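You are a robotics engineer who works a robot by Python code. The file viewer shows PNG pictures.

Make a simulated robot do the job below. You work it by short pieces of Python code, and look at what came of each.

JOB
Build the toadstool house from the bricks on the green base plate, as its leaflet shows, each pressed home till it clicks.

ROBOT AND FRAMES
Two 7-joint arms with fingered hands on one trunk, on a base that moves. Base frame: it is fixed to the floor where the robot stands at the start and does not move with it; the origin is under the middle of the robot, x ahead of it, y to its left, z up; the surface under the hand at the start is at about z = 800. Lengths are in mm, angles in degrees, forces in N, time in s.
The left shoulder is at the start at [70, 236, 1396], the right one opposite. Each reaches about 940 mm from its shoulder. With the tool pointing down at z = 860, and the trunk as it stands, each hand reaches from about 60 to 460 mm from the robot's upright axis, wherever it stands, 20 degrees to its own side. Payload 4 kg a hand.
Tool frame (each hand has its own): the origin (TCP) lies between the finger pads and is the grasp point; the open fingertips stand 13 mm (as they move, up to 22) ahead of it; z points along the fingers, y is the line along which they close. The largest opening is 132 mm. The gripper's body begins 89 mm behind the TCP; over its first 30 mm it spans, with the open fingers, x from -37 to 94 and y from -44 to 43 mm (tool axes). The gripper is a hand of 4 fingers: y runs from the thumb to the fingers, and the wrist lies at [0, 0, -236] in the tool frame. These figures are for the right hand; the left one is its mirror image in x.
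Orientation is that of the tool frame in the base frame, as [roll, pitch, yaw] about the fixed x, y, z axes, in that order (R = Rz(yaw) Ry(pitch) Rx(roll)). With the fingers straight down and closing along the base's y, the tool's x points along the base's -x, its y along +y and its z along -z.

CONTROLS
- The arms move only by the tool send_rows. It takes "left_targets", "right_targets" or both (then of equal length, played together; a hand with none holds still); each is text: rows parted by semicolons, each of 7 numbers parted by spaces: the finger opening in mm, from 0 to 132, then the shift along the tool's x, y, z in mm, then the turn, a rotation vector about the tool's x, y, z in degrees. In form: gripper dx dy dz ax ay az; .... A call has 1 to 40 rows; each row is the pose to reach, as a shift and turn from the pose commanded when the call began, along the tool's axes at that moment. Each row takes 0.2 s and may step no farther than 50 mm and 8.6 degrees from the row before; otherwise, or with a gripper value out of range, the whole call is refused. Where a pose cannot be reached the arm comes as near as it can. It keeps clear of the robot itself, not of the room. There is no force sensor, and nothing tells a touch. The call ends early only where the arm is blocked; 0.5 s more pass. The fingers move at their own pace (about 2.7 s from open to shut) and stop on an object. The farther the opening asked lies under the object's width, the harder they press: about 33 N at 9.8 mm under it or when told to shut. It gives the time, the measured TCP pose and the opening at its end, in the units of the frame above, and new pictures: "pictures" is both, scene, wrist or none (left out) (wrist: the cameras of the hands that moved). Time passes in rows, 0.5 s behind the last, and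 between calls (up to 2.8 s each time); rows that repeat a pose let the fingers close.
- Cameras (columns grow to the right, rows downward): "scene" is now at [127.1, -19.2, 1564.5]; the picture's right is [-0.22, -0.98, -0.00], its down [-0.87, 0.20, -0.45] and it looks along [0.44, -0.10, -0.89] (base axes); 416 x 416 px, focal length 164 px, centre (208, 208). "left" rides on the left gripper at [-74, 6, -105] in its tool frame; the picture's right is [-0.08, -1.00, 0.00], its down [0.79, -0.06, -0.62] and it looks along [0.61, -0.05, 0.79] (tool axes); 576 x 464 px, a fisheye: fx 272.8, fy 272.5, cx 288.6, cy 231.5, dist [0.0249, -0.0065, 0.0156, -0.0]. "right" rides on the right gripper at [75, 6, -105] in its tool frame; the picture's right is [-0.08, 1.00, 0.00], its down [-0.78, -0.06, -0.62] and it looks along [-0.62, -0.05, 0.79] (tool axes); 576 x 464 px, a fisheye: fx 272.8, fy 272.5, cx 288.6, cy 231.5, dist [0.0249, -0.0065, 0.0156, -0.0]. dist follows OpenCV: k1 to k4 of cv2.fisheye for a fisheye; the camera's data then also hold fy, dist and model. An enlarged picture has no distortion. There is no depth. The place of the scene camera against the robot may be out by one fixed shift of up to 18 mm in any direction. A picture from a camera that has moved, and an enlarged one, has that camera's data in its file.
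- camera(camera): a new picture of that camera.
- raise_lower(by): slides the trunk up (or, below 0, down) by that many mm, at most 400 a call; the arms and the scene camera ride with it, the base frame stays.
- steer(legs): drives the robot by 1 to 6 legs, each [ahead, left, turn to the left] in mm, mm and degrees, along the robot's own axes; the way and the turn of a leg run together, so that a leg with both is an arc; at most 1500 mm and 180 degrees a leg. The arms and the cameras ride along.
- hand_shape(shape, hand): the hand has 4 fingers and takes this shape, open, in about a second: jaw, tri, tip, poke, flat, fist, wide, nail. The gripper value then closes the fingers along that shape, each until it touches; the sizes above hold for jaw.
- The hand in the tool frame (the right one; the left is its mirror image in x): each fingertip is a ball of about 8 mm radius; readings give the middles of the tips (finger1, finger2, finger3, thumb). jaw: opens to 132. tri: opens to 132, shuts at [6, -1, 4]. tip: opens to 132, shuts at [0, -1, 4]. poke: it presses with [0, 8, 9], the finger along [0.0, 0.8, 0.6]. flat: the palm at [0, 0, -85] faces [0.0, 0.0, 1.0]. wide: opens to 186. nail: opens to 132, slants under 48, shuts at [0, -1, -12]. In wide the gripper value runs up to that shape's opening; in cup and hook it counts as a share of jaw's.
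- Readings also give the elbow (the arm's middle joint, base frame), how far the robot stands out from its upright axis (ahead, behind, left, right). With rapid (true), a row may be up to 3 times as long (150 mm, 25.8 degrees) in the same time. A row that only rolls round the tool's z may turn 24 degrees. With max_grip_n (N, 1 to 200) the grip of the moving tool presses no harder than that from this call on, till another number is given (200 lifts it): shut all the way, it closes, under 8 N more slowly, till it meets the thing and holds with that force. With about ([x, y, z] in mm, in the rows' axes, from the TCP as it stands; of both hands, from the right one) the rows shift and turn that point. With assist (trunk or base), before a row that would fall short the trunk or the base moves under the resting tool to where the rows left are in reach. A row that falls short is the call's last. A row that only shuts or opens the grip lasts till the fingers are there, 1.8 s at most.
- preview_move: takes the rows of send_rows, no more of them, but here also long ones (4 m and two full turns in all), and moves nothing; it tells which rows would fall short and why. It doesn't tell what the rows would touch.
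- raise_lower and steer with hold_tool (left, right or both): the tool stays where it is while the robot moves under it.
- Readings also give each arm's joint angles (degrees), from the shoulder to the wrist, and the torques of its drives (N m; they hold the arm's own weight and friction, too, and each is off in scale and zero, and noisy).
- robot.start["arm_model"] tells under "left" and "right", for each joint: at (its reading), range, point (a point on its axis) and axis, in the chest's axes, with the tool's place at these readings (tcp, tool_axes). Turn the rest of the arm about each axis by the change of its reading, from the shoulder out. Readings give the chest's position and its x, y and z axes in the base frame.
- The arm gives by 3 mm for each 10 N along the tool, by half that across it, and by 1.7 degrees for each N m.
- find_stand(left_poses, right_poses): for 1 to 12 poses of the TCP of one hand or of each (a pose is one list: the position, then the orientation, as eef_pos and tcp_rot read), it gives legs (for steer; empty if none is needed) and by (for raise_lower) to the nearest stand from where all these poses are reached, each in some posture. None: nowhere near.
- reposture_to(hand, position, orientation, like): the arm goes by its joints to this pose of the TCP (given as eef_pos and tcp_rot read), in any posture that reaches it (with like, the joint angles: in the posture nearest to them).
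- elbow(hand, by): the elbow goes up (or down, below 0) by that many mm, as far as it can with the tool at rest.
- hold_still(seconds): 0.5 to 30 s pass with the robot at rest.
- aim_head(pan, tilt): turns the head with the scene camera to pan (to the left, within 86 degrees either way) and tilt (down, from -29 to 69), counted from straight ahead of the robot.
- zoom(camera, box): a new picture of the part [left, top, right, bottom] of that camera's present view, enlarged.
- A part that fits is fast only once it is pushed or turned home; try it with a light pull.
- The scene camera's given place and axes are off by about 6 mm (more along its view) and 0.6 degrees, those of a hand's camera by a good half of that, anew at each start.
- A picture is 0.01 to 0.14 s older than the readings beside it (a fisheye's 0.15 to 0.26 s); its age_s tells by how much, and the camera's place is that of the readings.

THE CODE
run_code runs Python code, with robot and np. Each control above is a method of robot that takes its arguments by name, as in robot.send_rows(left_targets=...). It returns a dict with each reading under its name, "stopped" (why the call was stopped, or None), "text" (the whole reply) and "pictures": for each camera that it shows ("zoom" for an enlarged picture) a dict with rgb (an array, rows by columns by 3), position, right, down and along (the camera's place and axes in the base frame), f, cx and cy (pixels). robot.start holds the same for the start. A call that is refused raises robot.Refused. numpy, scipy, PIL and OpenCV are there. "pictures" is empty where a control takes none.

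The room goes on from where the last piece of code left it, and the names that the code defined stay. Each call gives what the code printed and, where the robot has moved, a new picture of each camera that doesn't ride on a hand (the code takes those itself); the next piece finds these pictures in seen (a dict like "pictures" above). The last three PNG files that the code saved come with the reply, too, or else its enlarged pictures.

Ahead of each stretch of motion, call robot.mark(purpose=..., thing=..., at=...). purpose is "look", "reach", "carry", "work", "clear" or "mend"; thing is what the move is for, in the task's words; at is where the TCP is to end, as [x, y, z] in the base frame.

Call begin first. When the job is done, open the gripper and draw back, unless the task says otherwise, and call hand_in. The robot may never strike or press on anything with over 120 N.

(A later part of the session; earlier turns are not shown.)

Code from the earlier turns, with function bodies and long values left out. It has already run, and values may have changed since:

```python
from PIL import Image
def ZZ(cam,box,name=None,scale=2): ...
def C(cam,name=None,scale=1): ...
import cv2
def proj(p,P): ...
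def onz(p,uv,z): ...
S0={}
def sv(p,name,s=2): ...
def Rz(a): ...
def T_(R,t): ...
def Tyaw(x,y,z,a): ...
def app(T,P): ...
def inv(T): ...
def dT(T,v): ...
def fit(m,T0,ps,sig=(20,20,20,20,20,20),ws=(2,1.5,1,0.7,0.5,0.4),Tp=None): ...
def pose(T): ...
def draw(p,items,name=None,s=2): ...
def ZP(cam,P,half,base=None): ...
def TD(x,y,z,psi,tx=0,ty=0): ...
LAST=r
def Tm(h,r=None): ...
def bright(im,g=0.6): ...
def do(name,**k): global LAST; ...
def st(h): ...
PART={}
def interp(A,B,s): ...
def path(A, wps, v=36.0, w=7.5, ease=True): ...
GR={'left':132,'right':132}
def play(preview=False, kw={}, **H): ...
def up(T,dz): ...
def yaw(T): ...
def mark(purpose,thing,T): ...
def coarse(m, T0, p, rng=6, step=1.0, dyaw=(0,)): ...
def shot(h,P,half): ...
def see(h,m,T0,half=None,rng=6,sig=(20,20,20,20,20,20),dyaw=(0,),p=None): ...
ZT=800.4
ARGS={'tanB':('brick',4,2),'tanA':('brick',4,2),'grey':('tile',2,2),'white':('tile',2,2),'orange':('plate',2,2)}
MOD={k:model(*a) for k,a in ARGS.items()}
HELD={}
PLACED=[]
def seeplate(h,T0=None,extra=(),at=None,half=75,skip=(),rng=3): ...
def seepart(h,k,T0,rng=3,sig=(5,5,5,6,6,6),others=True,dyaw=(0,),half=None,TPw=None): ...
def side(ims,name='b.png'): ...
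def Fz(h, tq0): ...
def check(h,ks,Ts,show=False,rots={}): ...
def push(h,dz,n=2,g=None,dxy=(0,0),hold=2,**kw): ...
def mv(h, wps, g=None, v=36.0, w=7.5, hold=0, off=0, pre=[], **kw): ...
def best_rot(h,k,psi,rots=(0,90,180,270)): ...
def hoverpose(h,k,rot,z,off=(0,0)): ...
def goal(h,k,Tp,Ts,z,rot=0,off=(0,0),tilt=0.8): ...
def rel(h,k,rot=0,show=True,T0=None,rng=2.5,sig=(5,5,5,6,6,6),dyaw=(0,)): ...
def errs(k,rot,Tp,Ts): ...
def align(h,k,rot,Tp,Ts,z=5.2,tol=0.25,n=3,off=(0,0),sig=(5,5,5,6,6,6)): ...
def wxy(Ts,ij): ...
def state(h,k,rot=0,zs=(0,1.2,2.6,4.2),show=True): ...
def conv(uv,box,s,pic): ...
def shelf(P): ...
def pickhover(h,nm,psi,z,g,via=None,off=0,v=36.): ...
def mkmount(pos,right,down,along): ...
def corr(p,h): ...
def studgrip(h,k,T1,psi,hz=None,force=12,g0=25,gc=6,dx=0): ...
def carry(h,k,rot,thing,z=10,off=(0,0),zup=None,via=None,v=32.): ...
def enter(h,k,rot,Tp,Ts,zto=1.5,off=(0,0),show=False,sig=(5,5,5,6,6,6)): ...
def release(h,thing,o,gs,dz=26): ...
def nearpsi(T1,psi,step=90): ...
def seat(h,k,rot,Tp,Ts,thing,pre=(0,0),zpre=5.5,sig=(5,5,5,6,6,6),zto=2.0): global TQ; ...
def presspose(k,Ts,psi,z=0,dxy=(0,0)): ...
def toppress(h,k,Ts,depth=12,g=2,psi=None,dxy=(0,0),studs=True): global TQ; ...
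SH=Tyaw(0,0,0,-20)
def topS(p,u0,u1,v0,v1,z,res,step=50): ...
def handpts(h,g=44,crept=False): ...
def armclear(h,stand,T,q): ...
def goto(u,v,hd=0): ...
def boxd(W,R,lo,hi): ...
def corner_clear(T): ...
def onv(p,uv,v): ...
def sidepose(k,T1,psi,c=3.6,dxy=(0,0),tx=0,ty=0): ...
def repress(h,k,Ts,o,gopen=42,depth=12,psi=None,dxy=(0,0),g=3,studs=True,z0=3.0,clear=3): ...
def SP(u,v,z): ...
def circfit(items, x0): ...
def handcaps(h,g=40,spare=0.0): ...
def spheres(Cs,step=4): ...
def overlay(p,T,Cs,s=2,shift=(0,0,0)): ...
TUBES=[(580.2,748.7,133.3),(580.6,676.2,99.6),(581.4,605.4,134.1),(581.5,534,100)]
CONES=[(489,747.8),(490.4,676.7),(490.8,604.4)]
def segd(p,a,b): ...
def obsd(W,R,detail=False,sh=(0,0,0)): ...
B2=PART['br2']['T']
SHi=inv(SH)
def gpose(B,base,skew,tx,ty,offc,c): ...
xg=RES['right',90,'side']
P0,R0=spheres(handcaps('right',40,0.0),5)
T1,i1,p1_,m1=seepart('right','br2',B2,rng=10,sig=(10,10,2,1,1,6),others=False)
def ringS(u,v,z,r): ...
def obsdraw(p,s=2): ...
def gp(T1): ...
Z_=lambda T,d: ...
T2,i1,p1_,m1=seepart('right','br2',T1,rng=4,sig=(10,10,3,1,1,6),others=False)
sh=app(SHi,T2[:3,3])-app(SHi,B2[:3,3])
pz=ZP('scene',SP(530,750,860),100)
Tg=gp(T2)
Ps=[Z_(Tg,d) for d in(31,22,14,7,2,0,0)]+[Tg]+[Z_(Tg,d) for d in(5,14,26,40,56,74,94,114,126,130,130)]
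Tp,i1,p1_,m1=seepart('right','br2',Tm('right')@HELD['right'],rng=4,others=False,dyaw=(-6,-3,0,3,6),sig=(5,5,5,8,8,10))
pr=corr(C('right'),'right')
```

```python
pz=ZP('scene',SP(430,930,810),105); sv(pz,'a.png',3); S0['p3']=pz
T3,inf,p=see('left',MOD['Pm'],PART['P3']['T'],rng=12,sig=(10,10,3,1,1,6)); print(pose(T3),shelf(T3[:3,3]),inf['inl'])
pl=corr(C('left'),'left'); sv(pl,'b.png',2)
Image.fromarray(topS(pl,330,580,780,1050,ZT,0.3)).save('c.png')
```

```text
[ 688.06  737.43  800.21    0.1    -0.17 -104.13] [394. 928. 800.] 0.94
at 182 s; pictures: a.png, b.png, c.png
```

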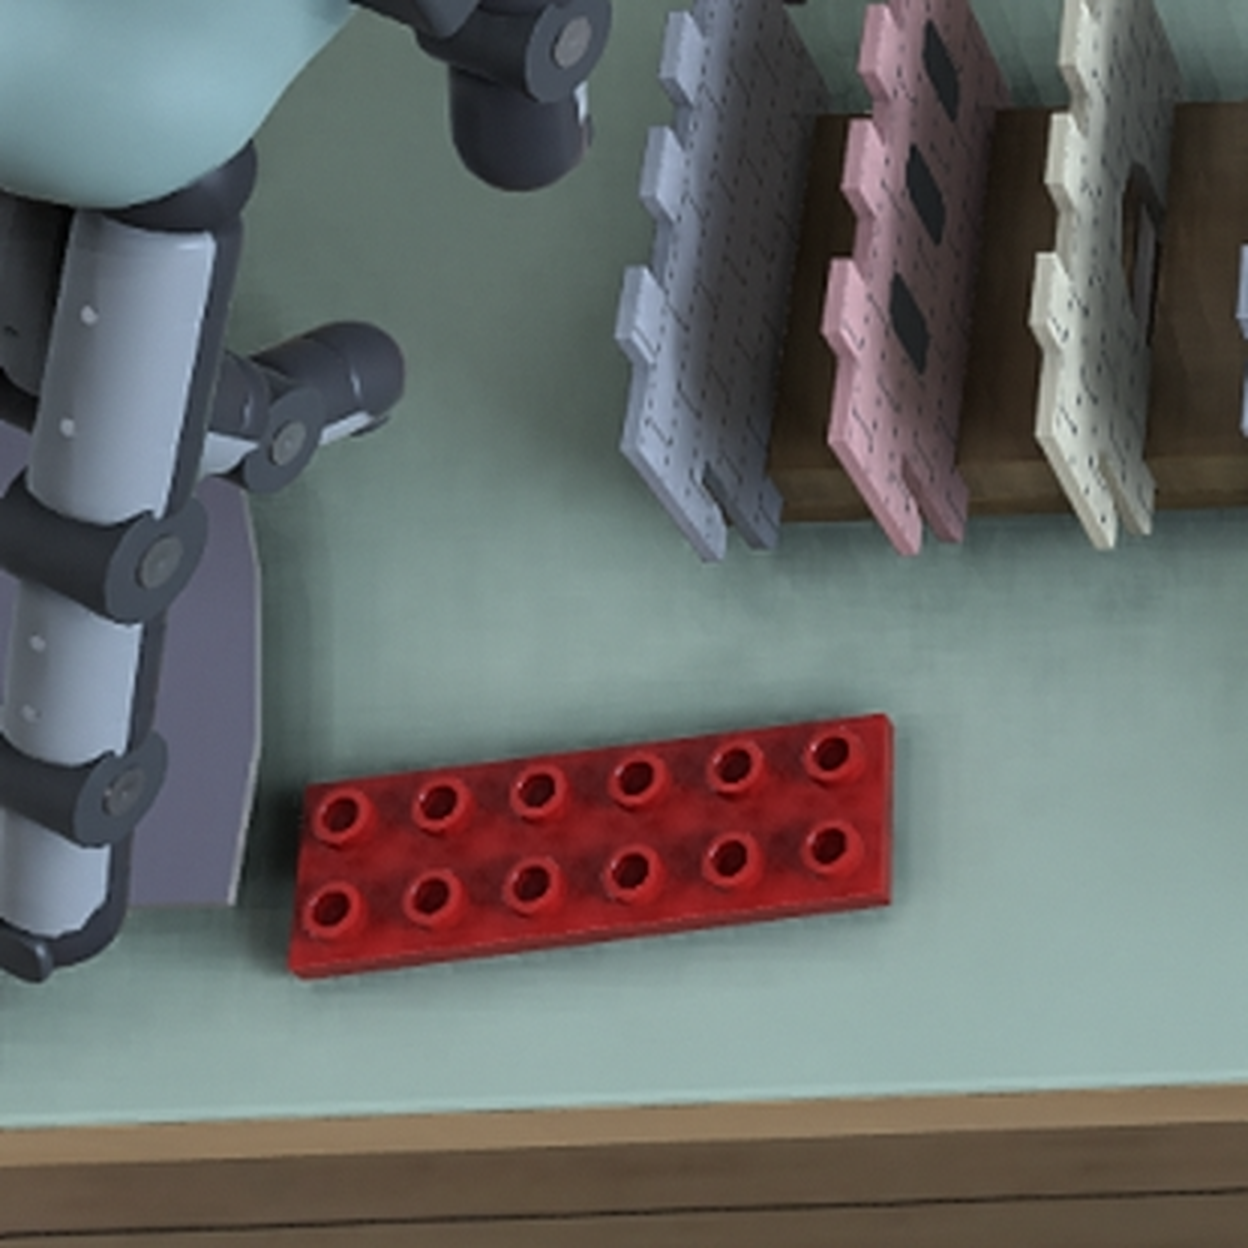

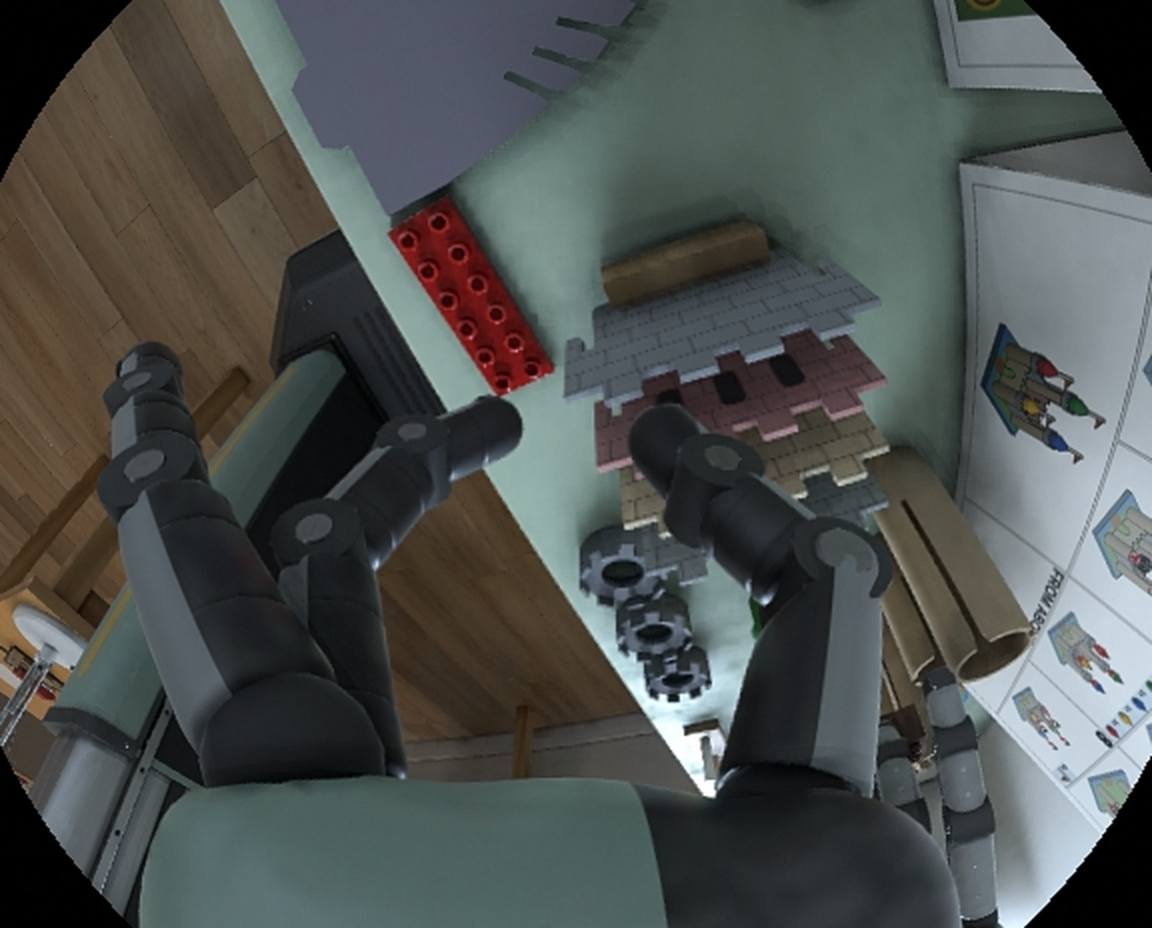

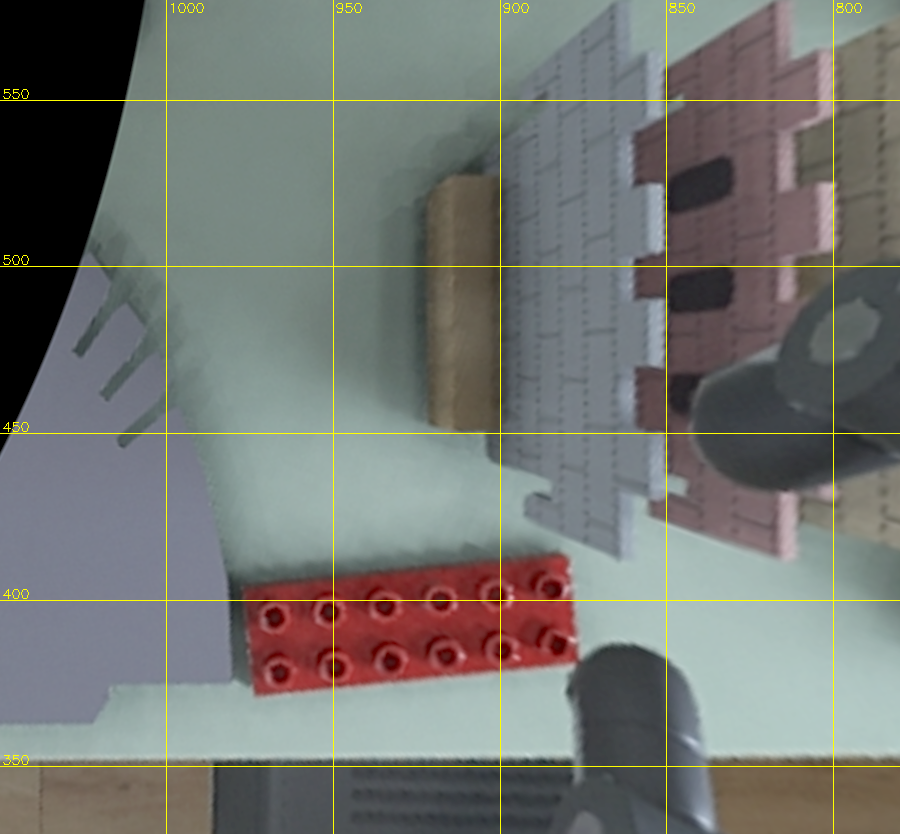

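```python
def nailpose(T,psi,along=0,dz=-3.0):
    P=app(T,[along,0,0]); return TD(P[0],P[1],P[2]+dz,psi)
Tg=nailpose(T3,yaw(T3)+180,along=-2); mark('reach','red 2x6 plate',Tg)
do('hand_shape',shape='nail',hand='left')
A=Tm('left'); U=up(Tg,A[2,3]-Tg[2,3]-25)
Ps=path(A,[U],v=8,w=4)+[U]; Ps+=path(U,[up(Tg,45),up(Tg,28)],v=16); Ps+=[Ps[-1]]*2
play(left=(Ps,41)); print(LAST['left_fingertips'])
T3,i1,p1_,m1=seepart('left','Pm',T3,rng=4,sig=(10,10,3,1,1,6),others=False); print(pose(T3),i1['inl'])
pl=C('left','a.png',2)
```

```text
left [688.1 739.7 825.4] [ 179.7    0.1 -103.9] w 40.1 q [  93.   51. -123.  128.  -64.  -17.  -10.] t 187.8
[[-22.9, 101.7, -12.0], [0.1, 27.9, -11.0], [22.9, 100.6, -10.2], [-0.4, -28.9, -11.8]]
[ 689.41  736.91  801.17    0.28   -0.17 -103.96] 0.95
at 188 s; pictures: scene, a.png
```

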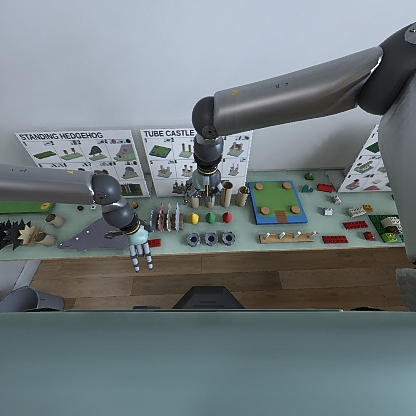

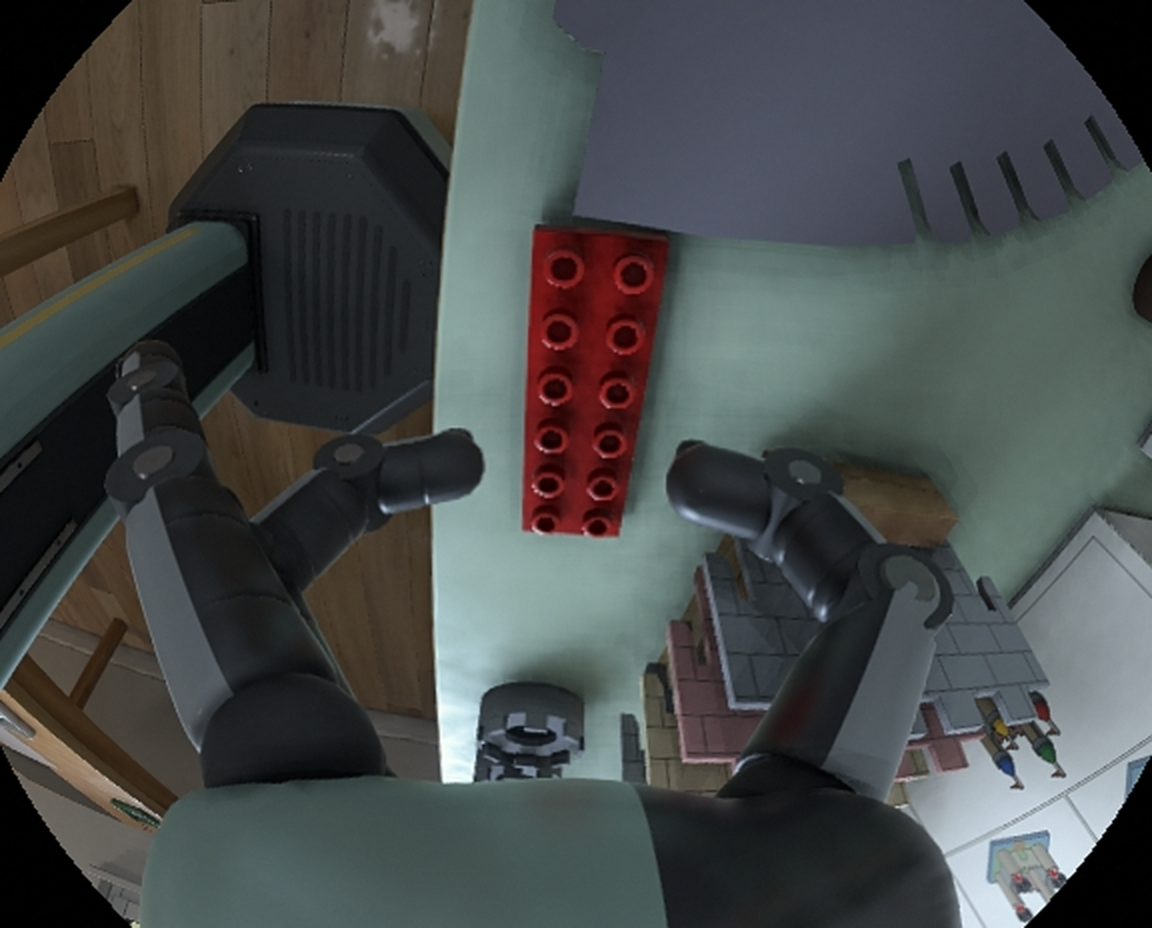

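```python
def nailgrip(h,k,T,psi,along=0,g0=41,lift=22,force=8):
    Tg=nailpose(T,psi,along); Ps=path(Tm(h),[up(Tg,12),up(Tg,4)],v=10)+[up(Tg,1),Tg,Tg]
    play(kw=dict(max_grip_n=force),**{h:(Ps+[Tg,Tg,Tg],[g0]*len(Ps)+[0]*3)}); print(LAST[h+'_fingertips'])
    if LAST[h+'_grip_width']>31: return None
    HELD[h]=inv(Tm(h))@T; A=Tm(h)
    play(**{h:([up(A,d) for d in(4,11,lift-3,lift,lift,lift)],0)}); print(LAST[h+'_fingertips'])
    Tp,i1,p1_,m1=seepart(h,k,Tm(h)@HELD[h],rng=4,others=False); HELD[h]=inv(Tm(h))@Tp; print('held',pose(HELD[h]),i1['inl'],pose(Tp)); side([draw(p1_,[(m1,Tp)],s=1)]); return Tp
Tp3=nailgrip('left','Pm',T3,yaw(T3)+180,along=-1.5)
```

```text
left [688.5 737.6 800.6] [-179.8    0.1 -104. ] w 25.6 q [  89.   50. -124.  125.  -61.  -20.  -12.] t 190.8
[[-22.6, 91.5, -4.1], [0.1, 18.3, -10.9], [22.9, 93.5, -4.1], [0.2, -23.6, -13.1]]
left [690.3 737.7 820.4] [-179.8    0.1 -104. ] w 23.0 q [  92.   51. -123.  127.  -64.  -18.  -10.] t 192.5
[[-23.8, 80.9, 1.9], [0.2, 17.8, -10.7], [22.7, 79.7, 4.2], [-0.1, -23.1, -12.6]]
held [  0.17  -1.3    0.86 179.83   0.34  -0.32] 0.92 [ 691.52  737.22  819.55    0.03   -0.24 -103.68]
at 192 s; pictures: scene, b.png
```

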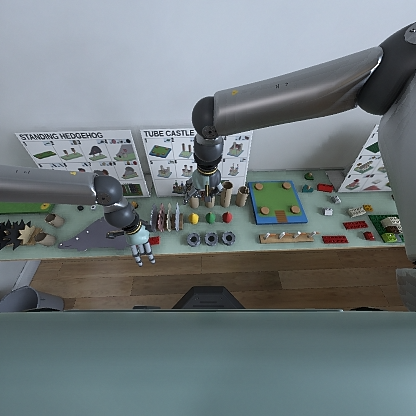

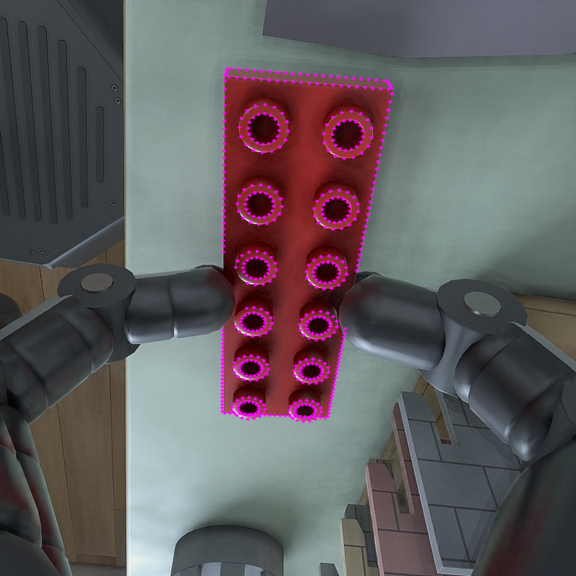

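```python
rot=best_rot('right','br2',-22); Th=hoverpose('right','br2',rot,11); print(rot,pose(Th))
mark('carry','second brown 2x2 brick',Th)
A=Tm('left'); PL=path(A,[up(A,70),T_(np.eye(3),app(SH,[45,10,88]))@A],v=20)
B=Tm('right'); Tw=T_(np.eye(3),app(SH,[25,703,0]))@Th; Tw[2,3]=950
PR=path(B,[T_(np.eye(3),app(SH,[-40,0,0]))@B,Tw],v=24)
H=dict(left=(PL,0),right=(PR,19))
if play(preview=True,**H): play(**H)
goto(0,0); st('left'); st('right')
Ts,i2,p2_,m2=seeplate('right',rng=8); print(pose(Ts),i2['inl'])
for h,k in(('left','Pm'),('right','br2')):
    Tp,i1,p1_,m1=seepart(h,k,Tm(h)@HELD[h],others=False); HELD[h]=inv(Tm(h))@Tp; print(h,pose(HELD[h]),i1['inl'])
pz=ZP('scene',app(Ts,[-16,-64,10]),60); sv(pz,'a.png',2)
```

```text
0 [ 350.47 -214.7   854.6   177.63    4.57  154.54]
every row is in reach
left [733.9 732.1 909.3] [-179.9    0.1 -104. ] w 21.9 q [ 104.   53. -117.  127.  -72.   -3.  -10.] t 194.5
right [614.3 436.9 950. ] [177.6   4.8 154.5] w 27.0 q [ 107.   23. -110.  127.  -70.   -0.  105.] t 194.5
[1.0, 3.0, -21.4] [-0.  3.  0.]
left [473.7  88.1 908.6] [-179.8    0.  -103.6] w 21.9 q [ 104.   53. -117.  127.  -72.   -3.  -10.] t 198.5
right [ 355.5 -207.3  950.2] [177.6   4.8 154.9] w 27.0 q [ 107.   23. -110.  127.  -70.   -0.  105.] t 198.5
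[ 372.66 -233.75  800.64   -0.      0.14 -111.06] 0.75
left [  0.14  -1.37   1.4  179.78   0.02  -0.3 ] 0.95
right [ -6.39   1.3   18.44 175.17   2.01 -94.34] 0.94
at 198 s; pictures: scene, a.png
```

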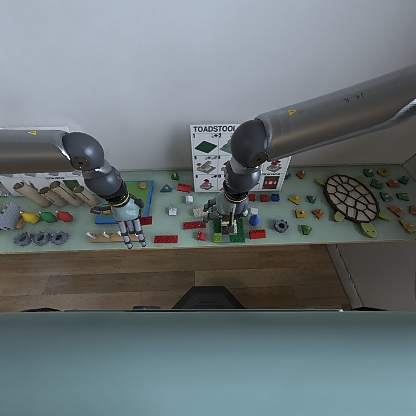

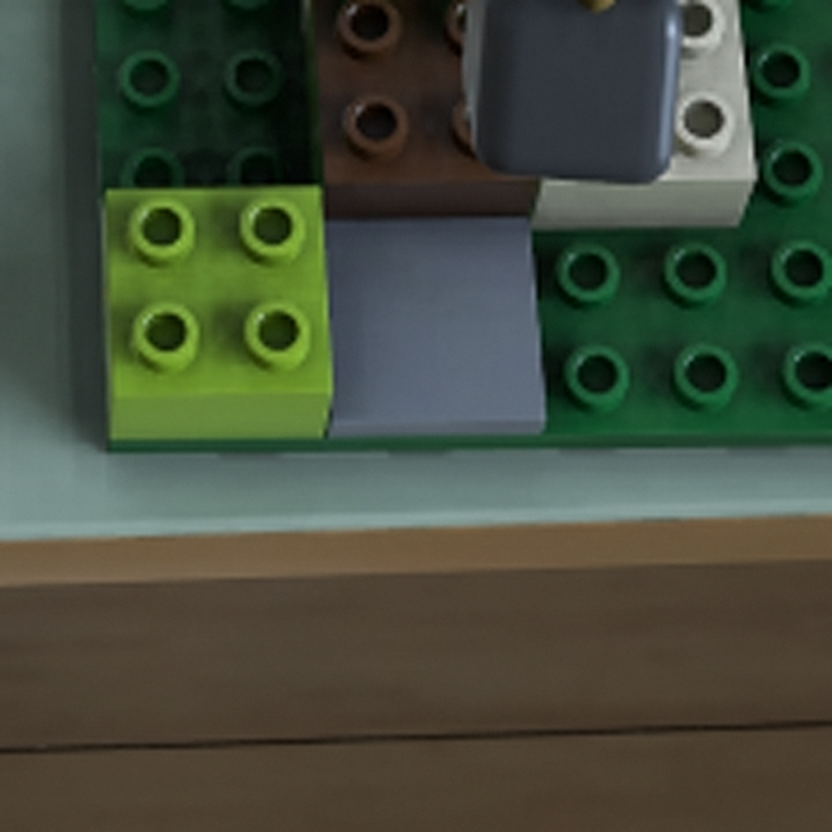

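```python
TP=Tyaw(372.3,-234.2,ZT,-111.1)
Th=hoverpose('right','br2',rot,10,(0,-3.5)); PR=path(Tm('right'),[up(Th,24),Th],v=22); PR+=[Th]*2
Tl=Tm('left').copy(); Tl[:3,3]=SP(452,185,832); A=Tm('left'); PL=path(A,[up(Tl,60),Tl],v=20)
H=dict(left=(PL,0),right=(PR,19))
if play(preview=True,**H): play(**H)
Tp,Ts,p=rel('right','br2',rot)
Tp,Ts,ok=seat('right','br2',rot,Tp,Ts,'second brown 2x2 brick',pre=(0,-0.6)); print(ok)
```

```text
every row is in reach
left [485.7  18.  832.1] [-179.8    0.  -103.7] w 21.8 q [  92.   39. -117.  113.  -65.   -8.  -10.] t 200.6
right [ 352.5 -211.9  854.5] [177.7   4.6 154.3] w 27.0 q [  96.   21. -117.  120.  -64.  -13.  100.] t 200.6
br2 err(i,j,z,tilt,yaw) [-1.91 -2.8  10.36 -0.23 -0.03 -0.09] inl 0.95 0.76 sd [0.14 0.26 0.23] | plate [ 371.34 -236.62  801.04 -111.24] | cam [ -0.72 -10.25 139.85]
right [ 352.5 -216.   849.1] [177.7   4.6 154.3] w 27.0 q [  95.   22. -118.  120.  -64.  -13.   99.] t 201.5
br2 err(i,j,z,tilt,yaw) [ 1.19 -1.87  5.58 -0.28 -0.04 -0.14] inl 0.93 0.76 sd [0.14 0.27 0.24] | plate [ 371.68 -237.55  800.31 -111.25] | cam [ -0.73 -10.27 140.  ]
right [ 352.6 -213.9  849.6] [177.7   4.9 154.9] w 27.0 q [  95.   21. -118.  120.  -64.  -14.   99.] t 202.4
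br2 err(i,j,z,tilt,yaw) [-0.6  -0.75  6.14  0.16 -0.12  0.35] inl 0.92 0.76 sd [0.14 0.26 0.23] | plate [ 370.09 -236.65  800.28 -111.16] | cam [ -0.76 -10.26 139.95]
right [ 354.4 -216.   847.7] [177.2   5.1 154.4] w 27.1 q [  95.   22. -118.  119.  -63.  -14.   98.] t 203.7
br2 err(i,j,z,tilt,yaw) [ 0.98  0.16  4.01  0.57  1.02 -0.05] inl 0.93 0.77 sd [0.14 0.26 0.23] | plate [ 371.87 -236.95  801.19 -111.21] | cam [ -0.69  -9.84 139.58]
[ 1.4  3.3 -9.1]
False
at 204 s; pictures: scene, b.png, z.png
```

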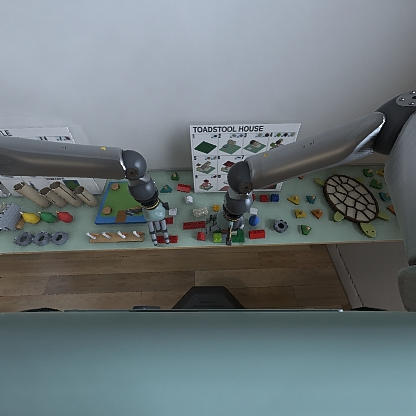

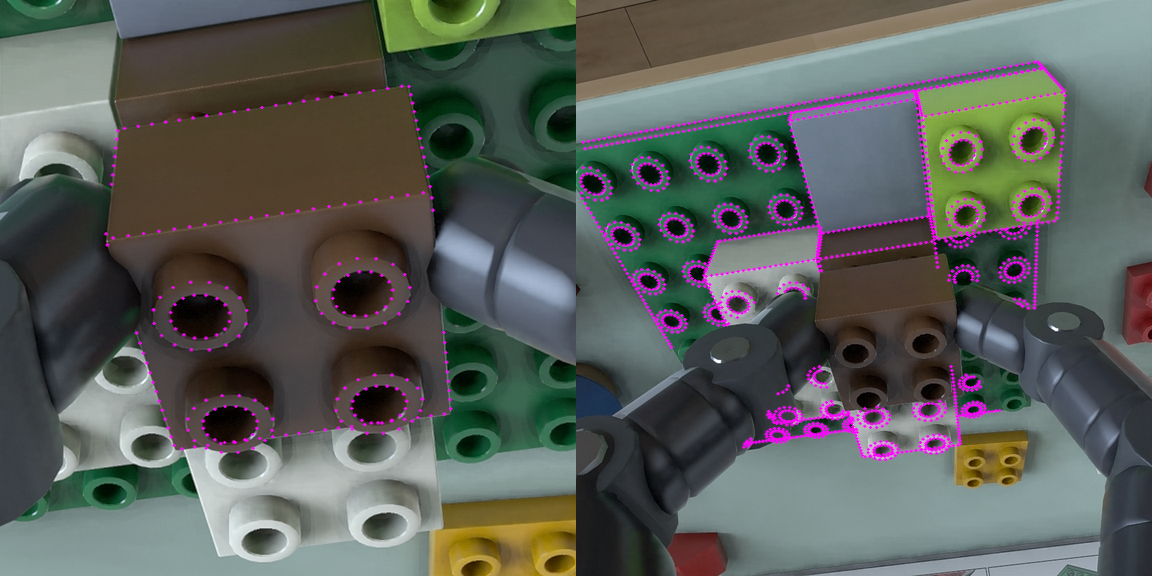

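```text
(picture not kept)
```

```python
def slide(h,k,rot,Tp,Ts,lift=1.2,over=0.6,down=1.5,sig=(5,5,5,6,6,6)):
    e=errs(k,rot,Tp,Ts); d=-e[:2]; L=np.linalg.norm(d); d=d*(L+over)/max(L,1e-6)
    A=Tm(h); G=goal(h,k,Tp,Ts,e[2],rot,off=e[:2]+d,tilt=0.0)
    Ps=[up(A,lift),up(interp(A,G,.5),lift),up(G,lift),up(G,lift),up(G,lift-down),up(G,lift-down),up(G,lift-down)]
    play(**{h:(Ps,GR[h])}); print(Fz(h,TQ))
    Tp,Ts,p=rel(h,k,rot,show=False,sig=sig); e=errs(k,rot,Tp,Ts); Lh=8*max(ARGS[k][1:])
    return Tp,Ts,(e[2]<3.8 and max(abs(e[0]),abs(e[1]))<0.4 and abs(np.radians(e[5]))*Lh<0.4)
Tp,Ts,ok=slide('right','br2',rot,Tp,Ts); print(ok)
```

```text
right [ 355.2 -214.7  844.9] [177.3   5.1 154.4] w 27.1 q [  94.   22. -118.  119.  -63.  -14.   98.] t 205.2
[  1.5   3.9 -10.1]
br2 err(i,j,z,tilt,yaw) [-0.13  0.02  3.19  1.41  0.43  0.09] inl 0.95 0.77 sd [0.14 0.26 0.23] | plate [ 372.38 -236.93  799.46 -111.33] | cam [ -0.77  -9.6  139.46]
True
at 205 s; pictures: scene, z.png
```

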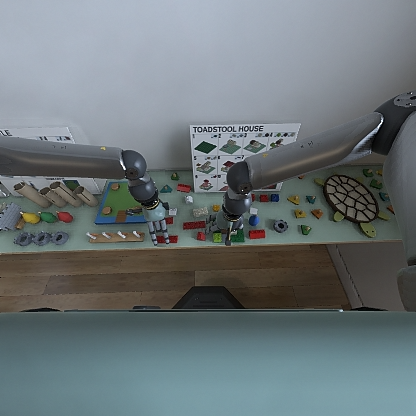

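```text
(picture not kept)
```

```python
o=repress('right','br2',Ts,3,psi=-21.2)
Tp,Ts=state('right','br2',rot); print(pose(Ts),LAST['left_grip_width'])
```

```text
right [ 363.  -218.   860.8] [-179.3    0.1  158.6] w 7.0 q [  97.   19. -117.  114.  -65.   -4.   92.] t 211.1
F [  6.1  13.2 -36.6] offset 11.9 [[23.6, 94.3, -4.4], [0.0, 6.1, 4.2], [-22.3, 92.7, -5.4], [-0.1, -8.3, 0.2]]
br2 state(i,j,z,tilt,yaw) [-0.03 -0.   -0.03 -0.34 -0.32  0.02] inl 0.92 0.81 sd [0.48 0.57 0.37]
[ 373.06 -235.5   800.93    0.02    0.21 -111.72] 19.1
at 211 s; pictures: scene, b.png
```

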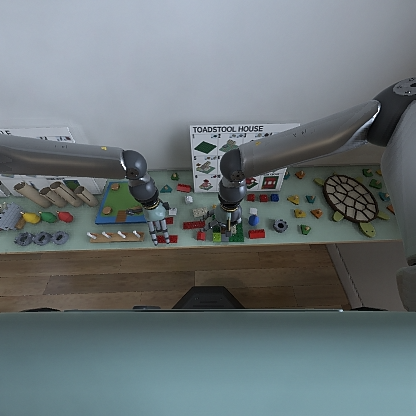

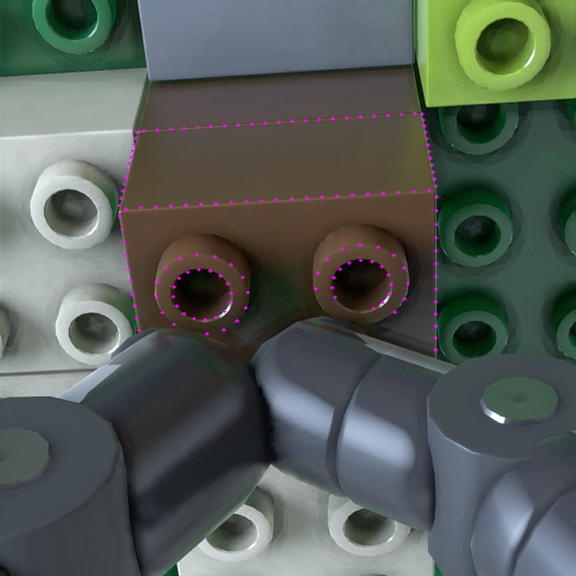

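```python
PLACED.append('br2')
print(LAST['left_fingertips'])
Tp3,i1,p1_,m1=seepart('left','Pm',Tm('left')@HELD['left'],others=False,rng=5); print(pose(inv(Tm('left'))@Tp3),i1['inl'],pose(Tp3)); side([draw(p1_,[(m1,Tp3)],s=1)])
pl=C('left','a.png',1)
```

```text
[[-23.3, 87.2, -1.1], [0.1, 16.4, -10.8], [22.8, 88.6, -1.7], [-0.4, -21.4, -12.0]]
[  0.62  -3.53   1.85 175.96   0.09   1.66] 0.9 [ 488.09   15.26  830.87   -3.74   -0.08 -105.36]
at 211 s; pictures: b.png, a.png
```

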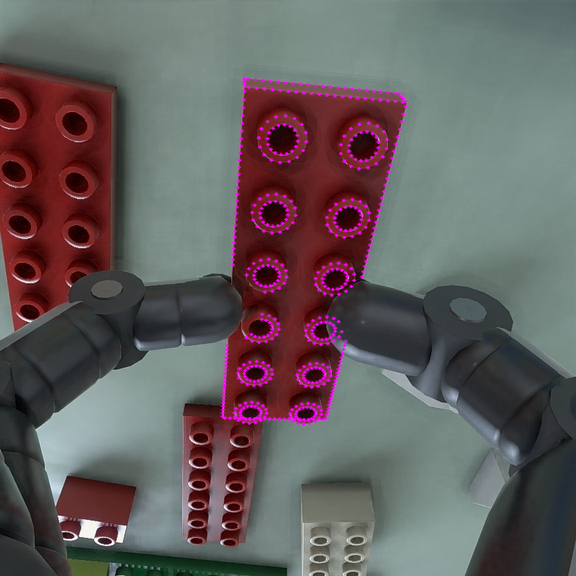

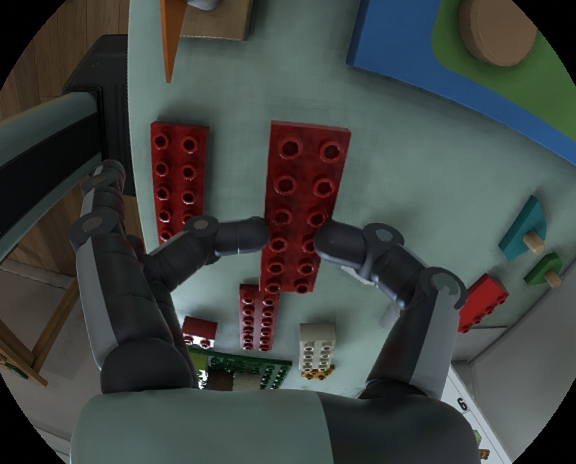

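```python
HELD['left']=inv(Tm('left'))@Tp3
A=Tm('left'); Tl=A.copy(); Tl[:3,3]+=SP(552,203,0)-np.r_[Tp3[:2,3],0]; Tl[2,3]=A[2,3]-(Tp3[2,3]-ZT)+0.5
mark('mend','red 2x6 plate',Tl)
PL=path(A,[up(A,6),up(Tl,36),up(Tl,12),Tl],v=18); gl=[0]*(len(PL)+1)
PL+=[Tl,Tl,Tl,up(Tl,8),up(Tl,30),up(Tl,55),up(Tl,62),up(Tl,62),up(Tl,62)]; gl+=[38]*8
B=Tm('right'); Tw=TD(400,-270,935,-10); PR=[up(T,o) for T in path(B,[up(B,30),Tw],v=24)]
H=dict(left=(PL,gl),right=(PR,[3,3,3]+[40]*(len(PR)-3)))
if play(preview=True,**H): play(**H)
T3,i1,p1_,m1=seepart('left','Pm',Tyaw(*SP(552,203,ZT),-105),others=False,rng=6,sig=(10,10,2,1,1,6),dyaw=(-4,0,4)); print(pose(T3),shelf(T3[:3,3]),i1['inl']); PART['P3']['T']=T3
Ts,i2,p2_,m2=seeplate('right'); print(pose(Ts)); check('right',['br2','tan2','lime','tan1'],Ts)
pl=C('left','a.png',1)
```

```text
every row is in reach
left [587.    3.5 863.4] [-179.7    0.  -103.6] w 38.1 q [  96.   35. -117.   95.  -66.    3.  -23.] t 216.1
right [ 401.  -268.9  936.7] [179.4  -0.3 169.9] w 40.2 q [ 106.   26. -114.  112.  -68.    8.   72.] t 216.1
[ 584.06    6.27  797.6     0.18   -0.22 -108.99] [547. 206. 798.] 0.2
[ 373.54 -236.28  800.89    0.      0.14 -111.75]
  check br2 dz 0.57 tilt 0.1 0.2 inl 0.69 n 257 sd 0.41
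  check tan2 dz 0.20 tilt -0.0 -0.1 inl 0.88 n 261 sd 0.29
  check lime dz -0.06 tilt -0.0 -0.0 inl 0.96 n 234 sd 0.26
  check tan1 dz 0.07 tilt 0.3 0.1 inl 0.86 n 212 sd 0.48
at 216 s; pictures: scene, a.png
```

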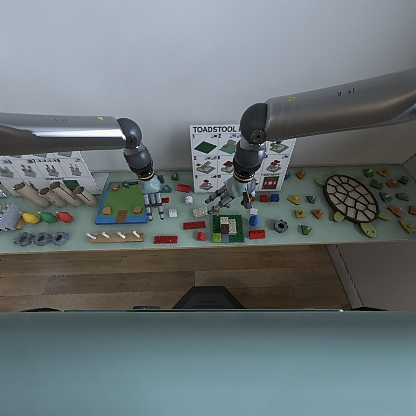

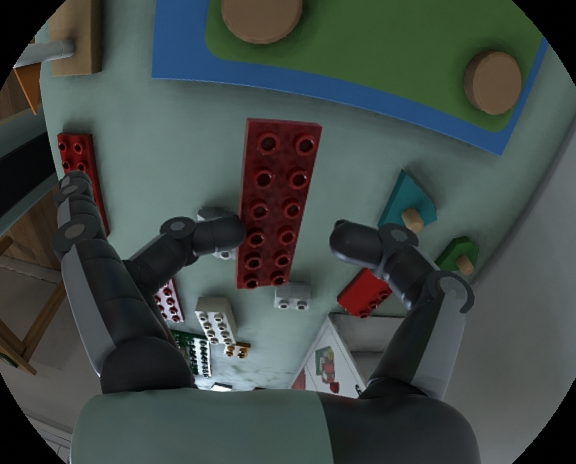

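```python
print(LAST['left_fingertips'])
T0=Tm('left')@HELD['left']@T_(np.eye(3),[0,-8,0])
Tq,i1,p1_,m1=seepart('left','Pm',T0,others=False,rng=8,sig=(10,10,10,10,10,6),dyaw=(-4,0,4)); print(pose(Tq),pose(inv(Tm('left'))@Tq),i1['inl'])
side([draw(p1_,[(m1,Tq)],s=1.5)])
pz=ZP('scene',Tm('left')[:3,3],90); sv(pz,'a.png',2)
pz=shot('right',Tm('left')[:3,3],70); sv(pz,'c.png',1)
```

```text
[[-23.6, 102.2, -11.4], [0.2, 26.8, -10.3], [22.7, 101.8, -11.9], [0.5, -29.5, -11.8]]
[ 578.9     6.77  860.21  -11.91    0.03 -107.21] [ -1.27   8.66   3.14 167.79  -0.01   3.61] 0.34
at 216 s; pictures: b.png, a.png, c.png
```

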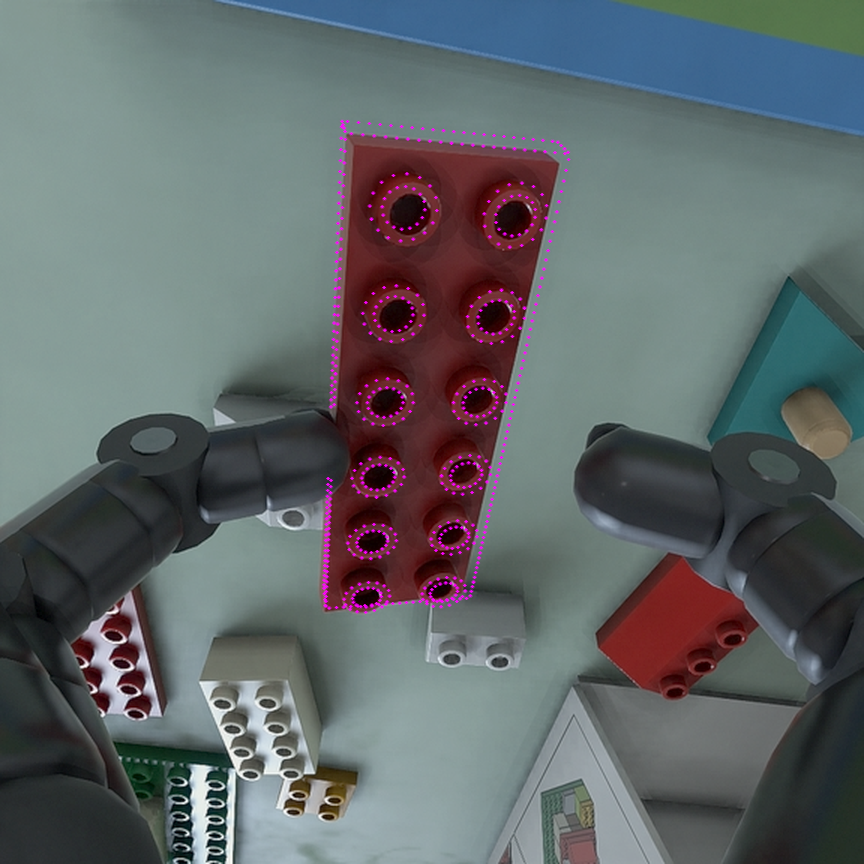

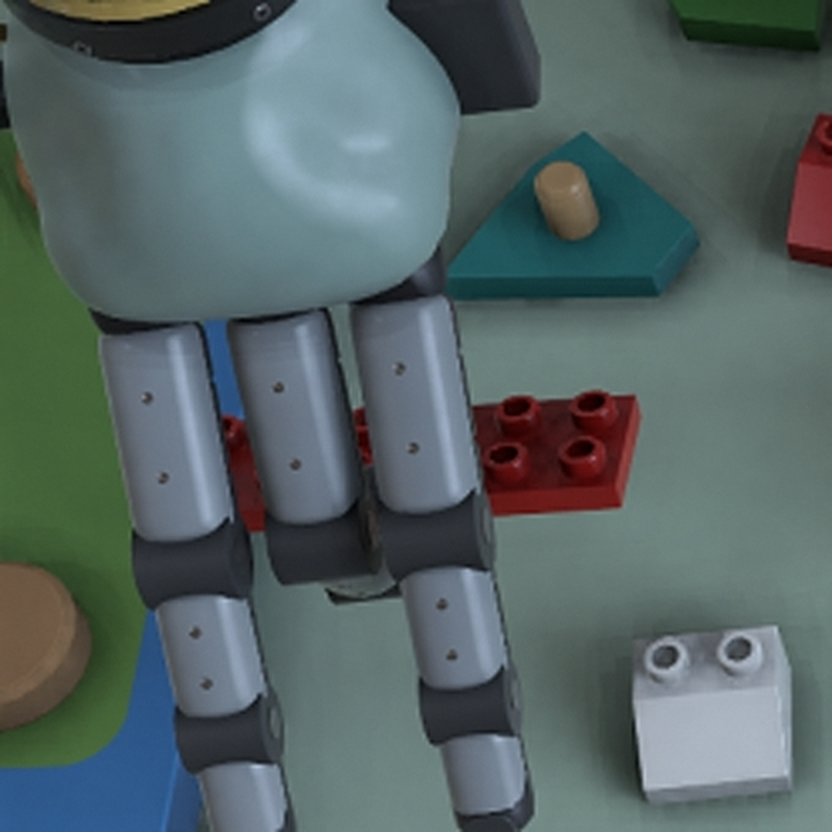

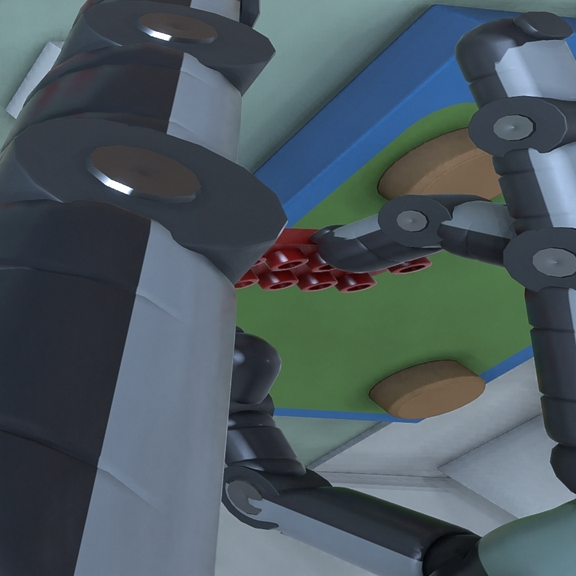

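```python
best=None
for dz in(0,3,6):
  for rx in(-6,0,6):
    T0=dT(up(Tq,-dz),np.array([0,0,0,rx,0,0]))
    T1_=coarse(m1,T0,p1_,4); T,inf=fit(m1,T1_,p1_,ws=(2,1.5,1,.7,.5,.4))
    if best is None or inf['inl']>best[1]['inl']: best=(T,inf)
Tq,inf=best; print(pose(Tq),pose(inv(Tm('left'))@Tq),inf['inl'])
tips=app(Tm('left'),LAST['left_fingertips']); print('tips in plate frame',app(inv(Tq),tips).round(1))
print('corners z',(app(Tq,[[-48,-16,0],[48,-16,0],[-48,16,0],[48,16,0]])[:,2]-Tm('left')[2,3]).round(1))
pz=shot('left',tips[1],16); Image.fromarray(np.hstack([bright(pz['rgb'],.55),draw(p1_,[(m1,Tq)],s=1)])).save('a.png')
```

```text
[ 577.17    4.23  856.47  -17.32   -1.86 -108.  ] [  1.6    9.76   6.88 162.38   1.88   4.39] 0.91
tips in plate frame [[-17.4 -95.4 -10.5]
 [  0.5 -21.5  11.2]
 [ 28.7 -91.3 -10.3]
 [ -3.5  31.5  29.7]]
corners z [ -3.7  -0.6 -13.3 -10.1]
at 216 s; pictures: a.png
```

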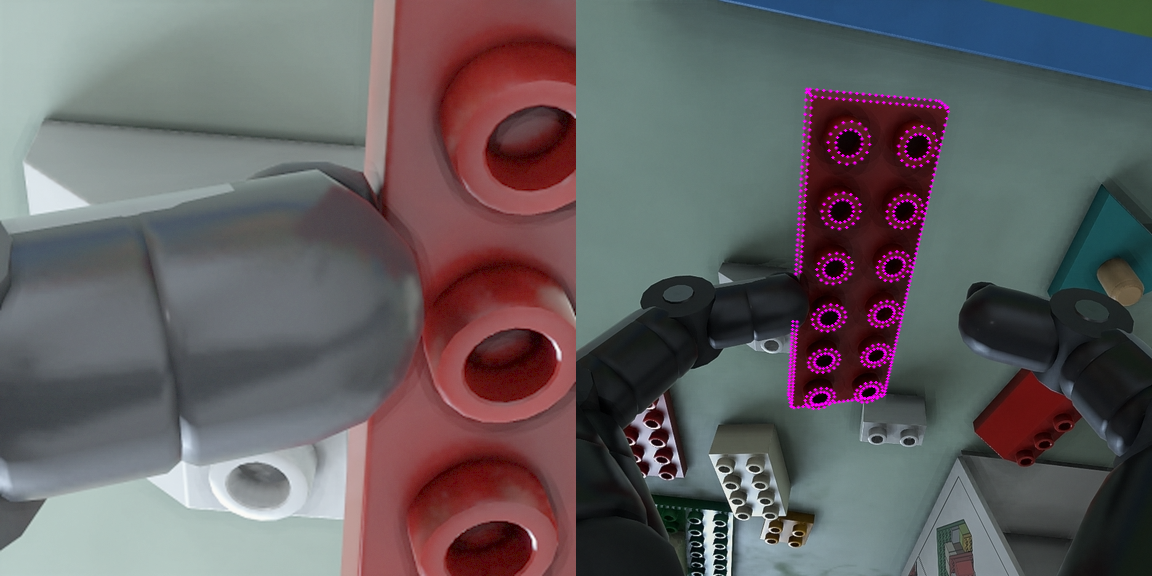

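```python
A=Tm('left'); G=A.copy(); cur=app(SHi,A[:3,3]); G[:3,3]=SP(546,205,ZT+11)
mark('mend','red 2x6 plate',G)
Ps=path(A,[up(G,14),up(G,3)],v=9); gs=list(np.linspace(34,8,len(Ps)).round())
Y=lambda T,d:T@T_(np.eye(3),[0,d,0])
Ps+=[G,up(G,-3),up(G,-5.5),up(G,-5.5)]; gs+=[8]*4
P=up(G,-5.5)
for w in(13,18,23,28): Ps.append(Y(P,(w-8)/2+1)); gs.append(w-0)
Ps+=[Ps[-1]]*2; gs+=[28,28]
play(left=(Ps,gs)); print(LAST['left_fingertips'])
T0=Tyaw(*SP(550,205,ZT+1),-107)
best=None
for rx in(0,-8,-15):
    Tq,i1,p1_,m1=seepart('left','Pm',dT(up(T0,-rx*0.27),np.array([0,0,0,rx,0,0])),others=False,rng=8,sig=(10,10,5,10,3,6),dyaw=(-4,0,4))
    if best is None or i1['inl']>best[1]['inl']: best=(Tq,i1,p1_,m1)
Tq,i1,p1_,m1=best; print(pose(Tq),shelf(Tq[:3,3]),i1['inl'],app(inv(Tq),app(Tm('left'),LAST['left_fingertips'])).round(1)[[1,3]])
side([draw(p1_,[(m1,Tq)],s=1.5)])
```

```text
left [571.5   8.5 806.2] [-179.6    0.  -103.7] w 30.7 q [  90.   35. -118.   93.  -62.   -2.  -24.] t 220.0
[[-23.1, 103.2, -12.3], [-0.7, 22.3, -10.8], [23.5, 103.1, -12.6], [0.4, -27.1, -12.9]]
[ 578.      2.61  799.98    0.26   -0.27 -113.34] [542. 200. 800.] 0.93 [[  0.3 -30.4  17. ]
 [ -6.9  18.5  19.3]]
at 220 s; pictures: scene, b.png
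```

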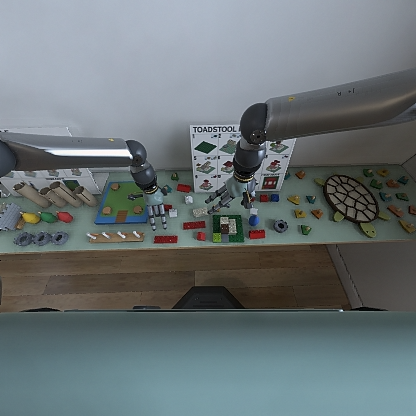

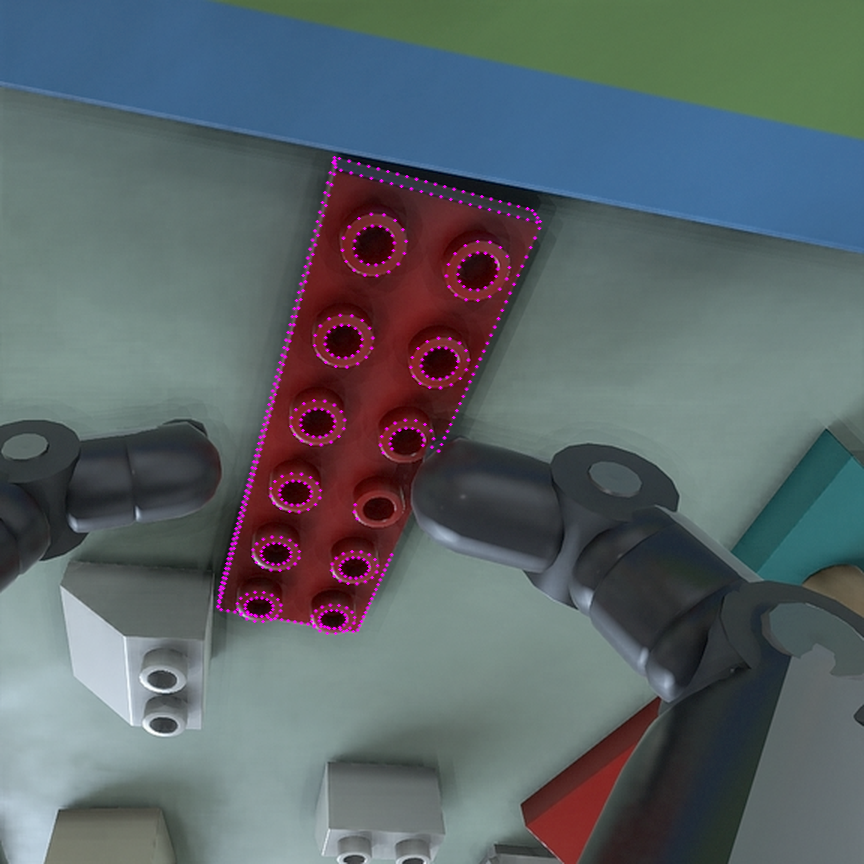

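```python
PART['P3']['T']=Tyaw(Tq[0,3],Tq[1,3],ZT,yaw(Tq)); TP=Tyaw(373.2,-236.0,ZT,-111.7)
A=Tm('left'); Tl=TD(520,110,915,40); PL=[up(A,4)]+path(up(A,4),[up(A,60),Tl],v=26)
TA=PART['tanA']['T']; Th=sidepose('tanA',TA,yaw(TA)+90); mark('reach','second tan 2x4 brick',Th); Th=up(Th,42)
PR=path(Tm('right'),[up(Th,45),Th],v=16); PR+=[Th]*2
H=dict(left=(PL,41),right=(PR,75))
if play(preview=True,**H): play(**H)
print(LAST['right_fingertips'])
T1,i1,p1_,m1=seepart('right','tanA',TA,rng=6,sig=(10,10,3,1,1,6),others=False); print(pose(T1),i1['inl'])
for nm,k in(('orange','orange'),('W1','Wl'),('W2','Wl'),('P3','Pm')):
    try:
        T,i,_,_=seepart('right',k,PART[nm]['T'],rng=6,sig=(10,10,2,.5,.5,6),others=False); print(nm,pose(T),i['inl'],pose(PART[nm]['T']))
    except Exception as ex: print(nm,'unseen')
pr=C('right','a.png',2)
```

```text
every row is in reach
left [521.6 110.1 913.5] [ 179.7   -0.1 -139.9] w 40.6 q [ 109.   55. -123.  120.  -70.    1.  -57.] t 223.9
right [ 485.1 -154.5  861.4] [180.    0.  172.3] w 74.0 q [  96.    1. -116.   85.  -64.    8.   70.] t 223.9
[[23.6, 102.7, -11.6], [0.0, 45.3, 4.8], [-23.2, 102.8, -12.0], [0.3, -46.9, 3.6]]
[ 485.78 -154.68  799.06    0.21    0.1   -98.24] 0.96
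orange [ 481.96 -230.67  798.77    0.04    0.1  -116.45] 0.88 [ 481.23 -230.44  800.4     0.      0.   -116.47]
W1 [ 527.81  -38.69  799.28    0.12   -0.05 -105.58] 0.98 [ 533.27  -37.74  800.4     0.      0.   -113.33]
W2 [ 571.19 -127.96  798.85    0.09   -0.03  -15.9 ] 0.87 [ 569.62 -127.44  800.4     0.      0.    -14.63]
P3 [ 578.5     4.48  800.3     0.02    0.01 -110.97] 0.41 [ 578.      2.61  800.4     0.      0.   -113.34]
at 224 s; pictures: scene, a.png
```

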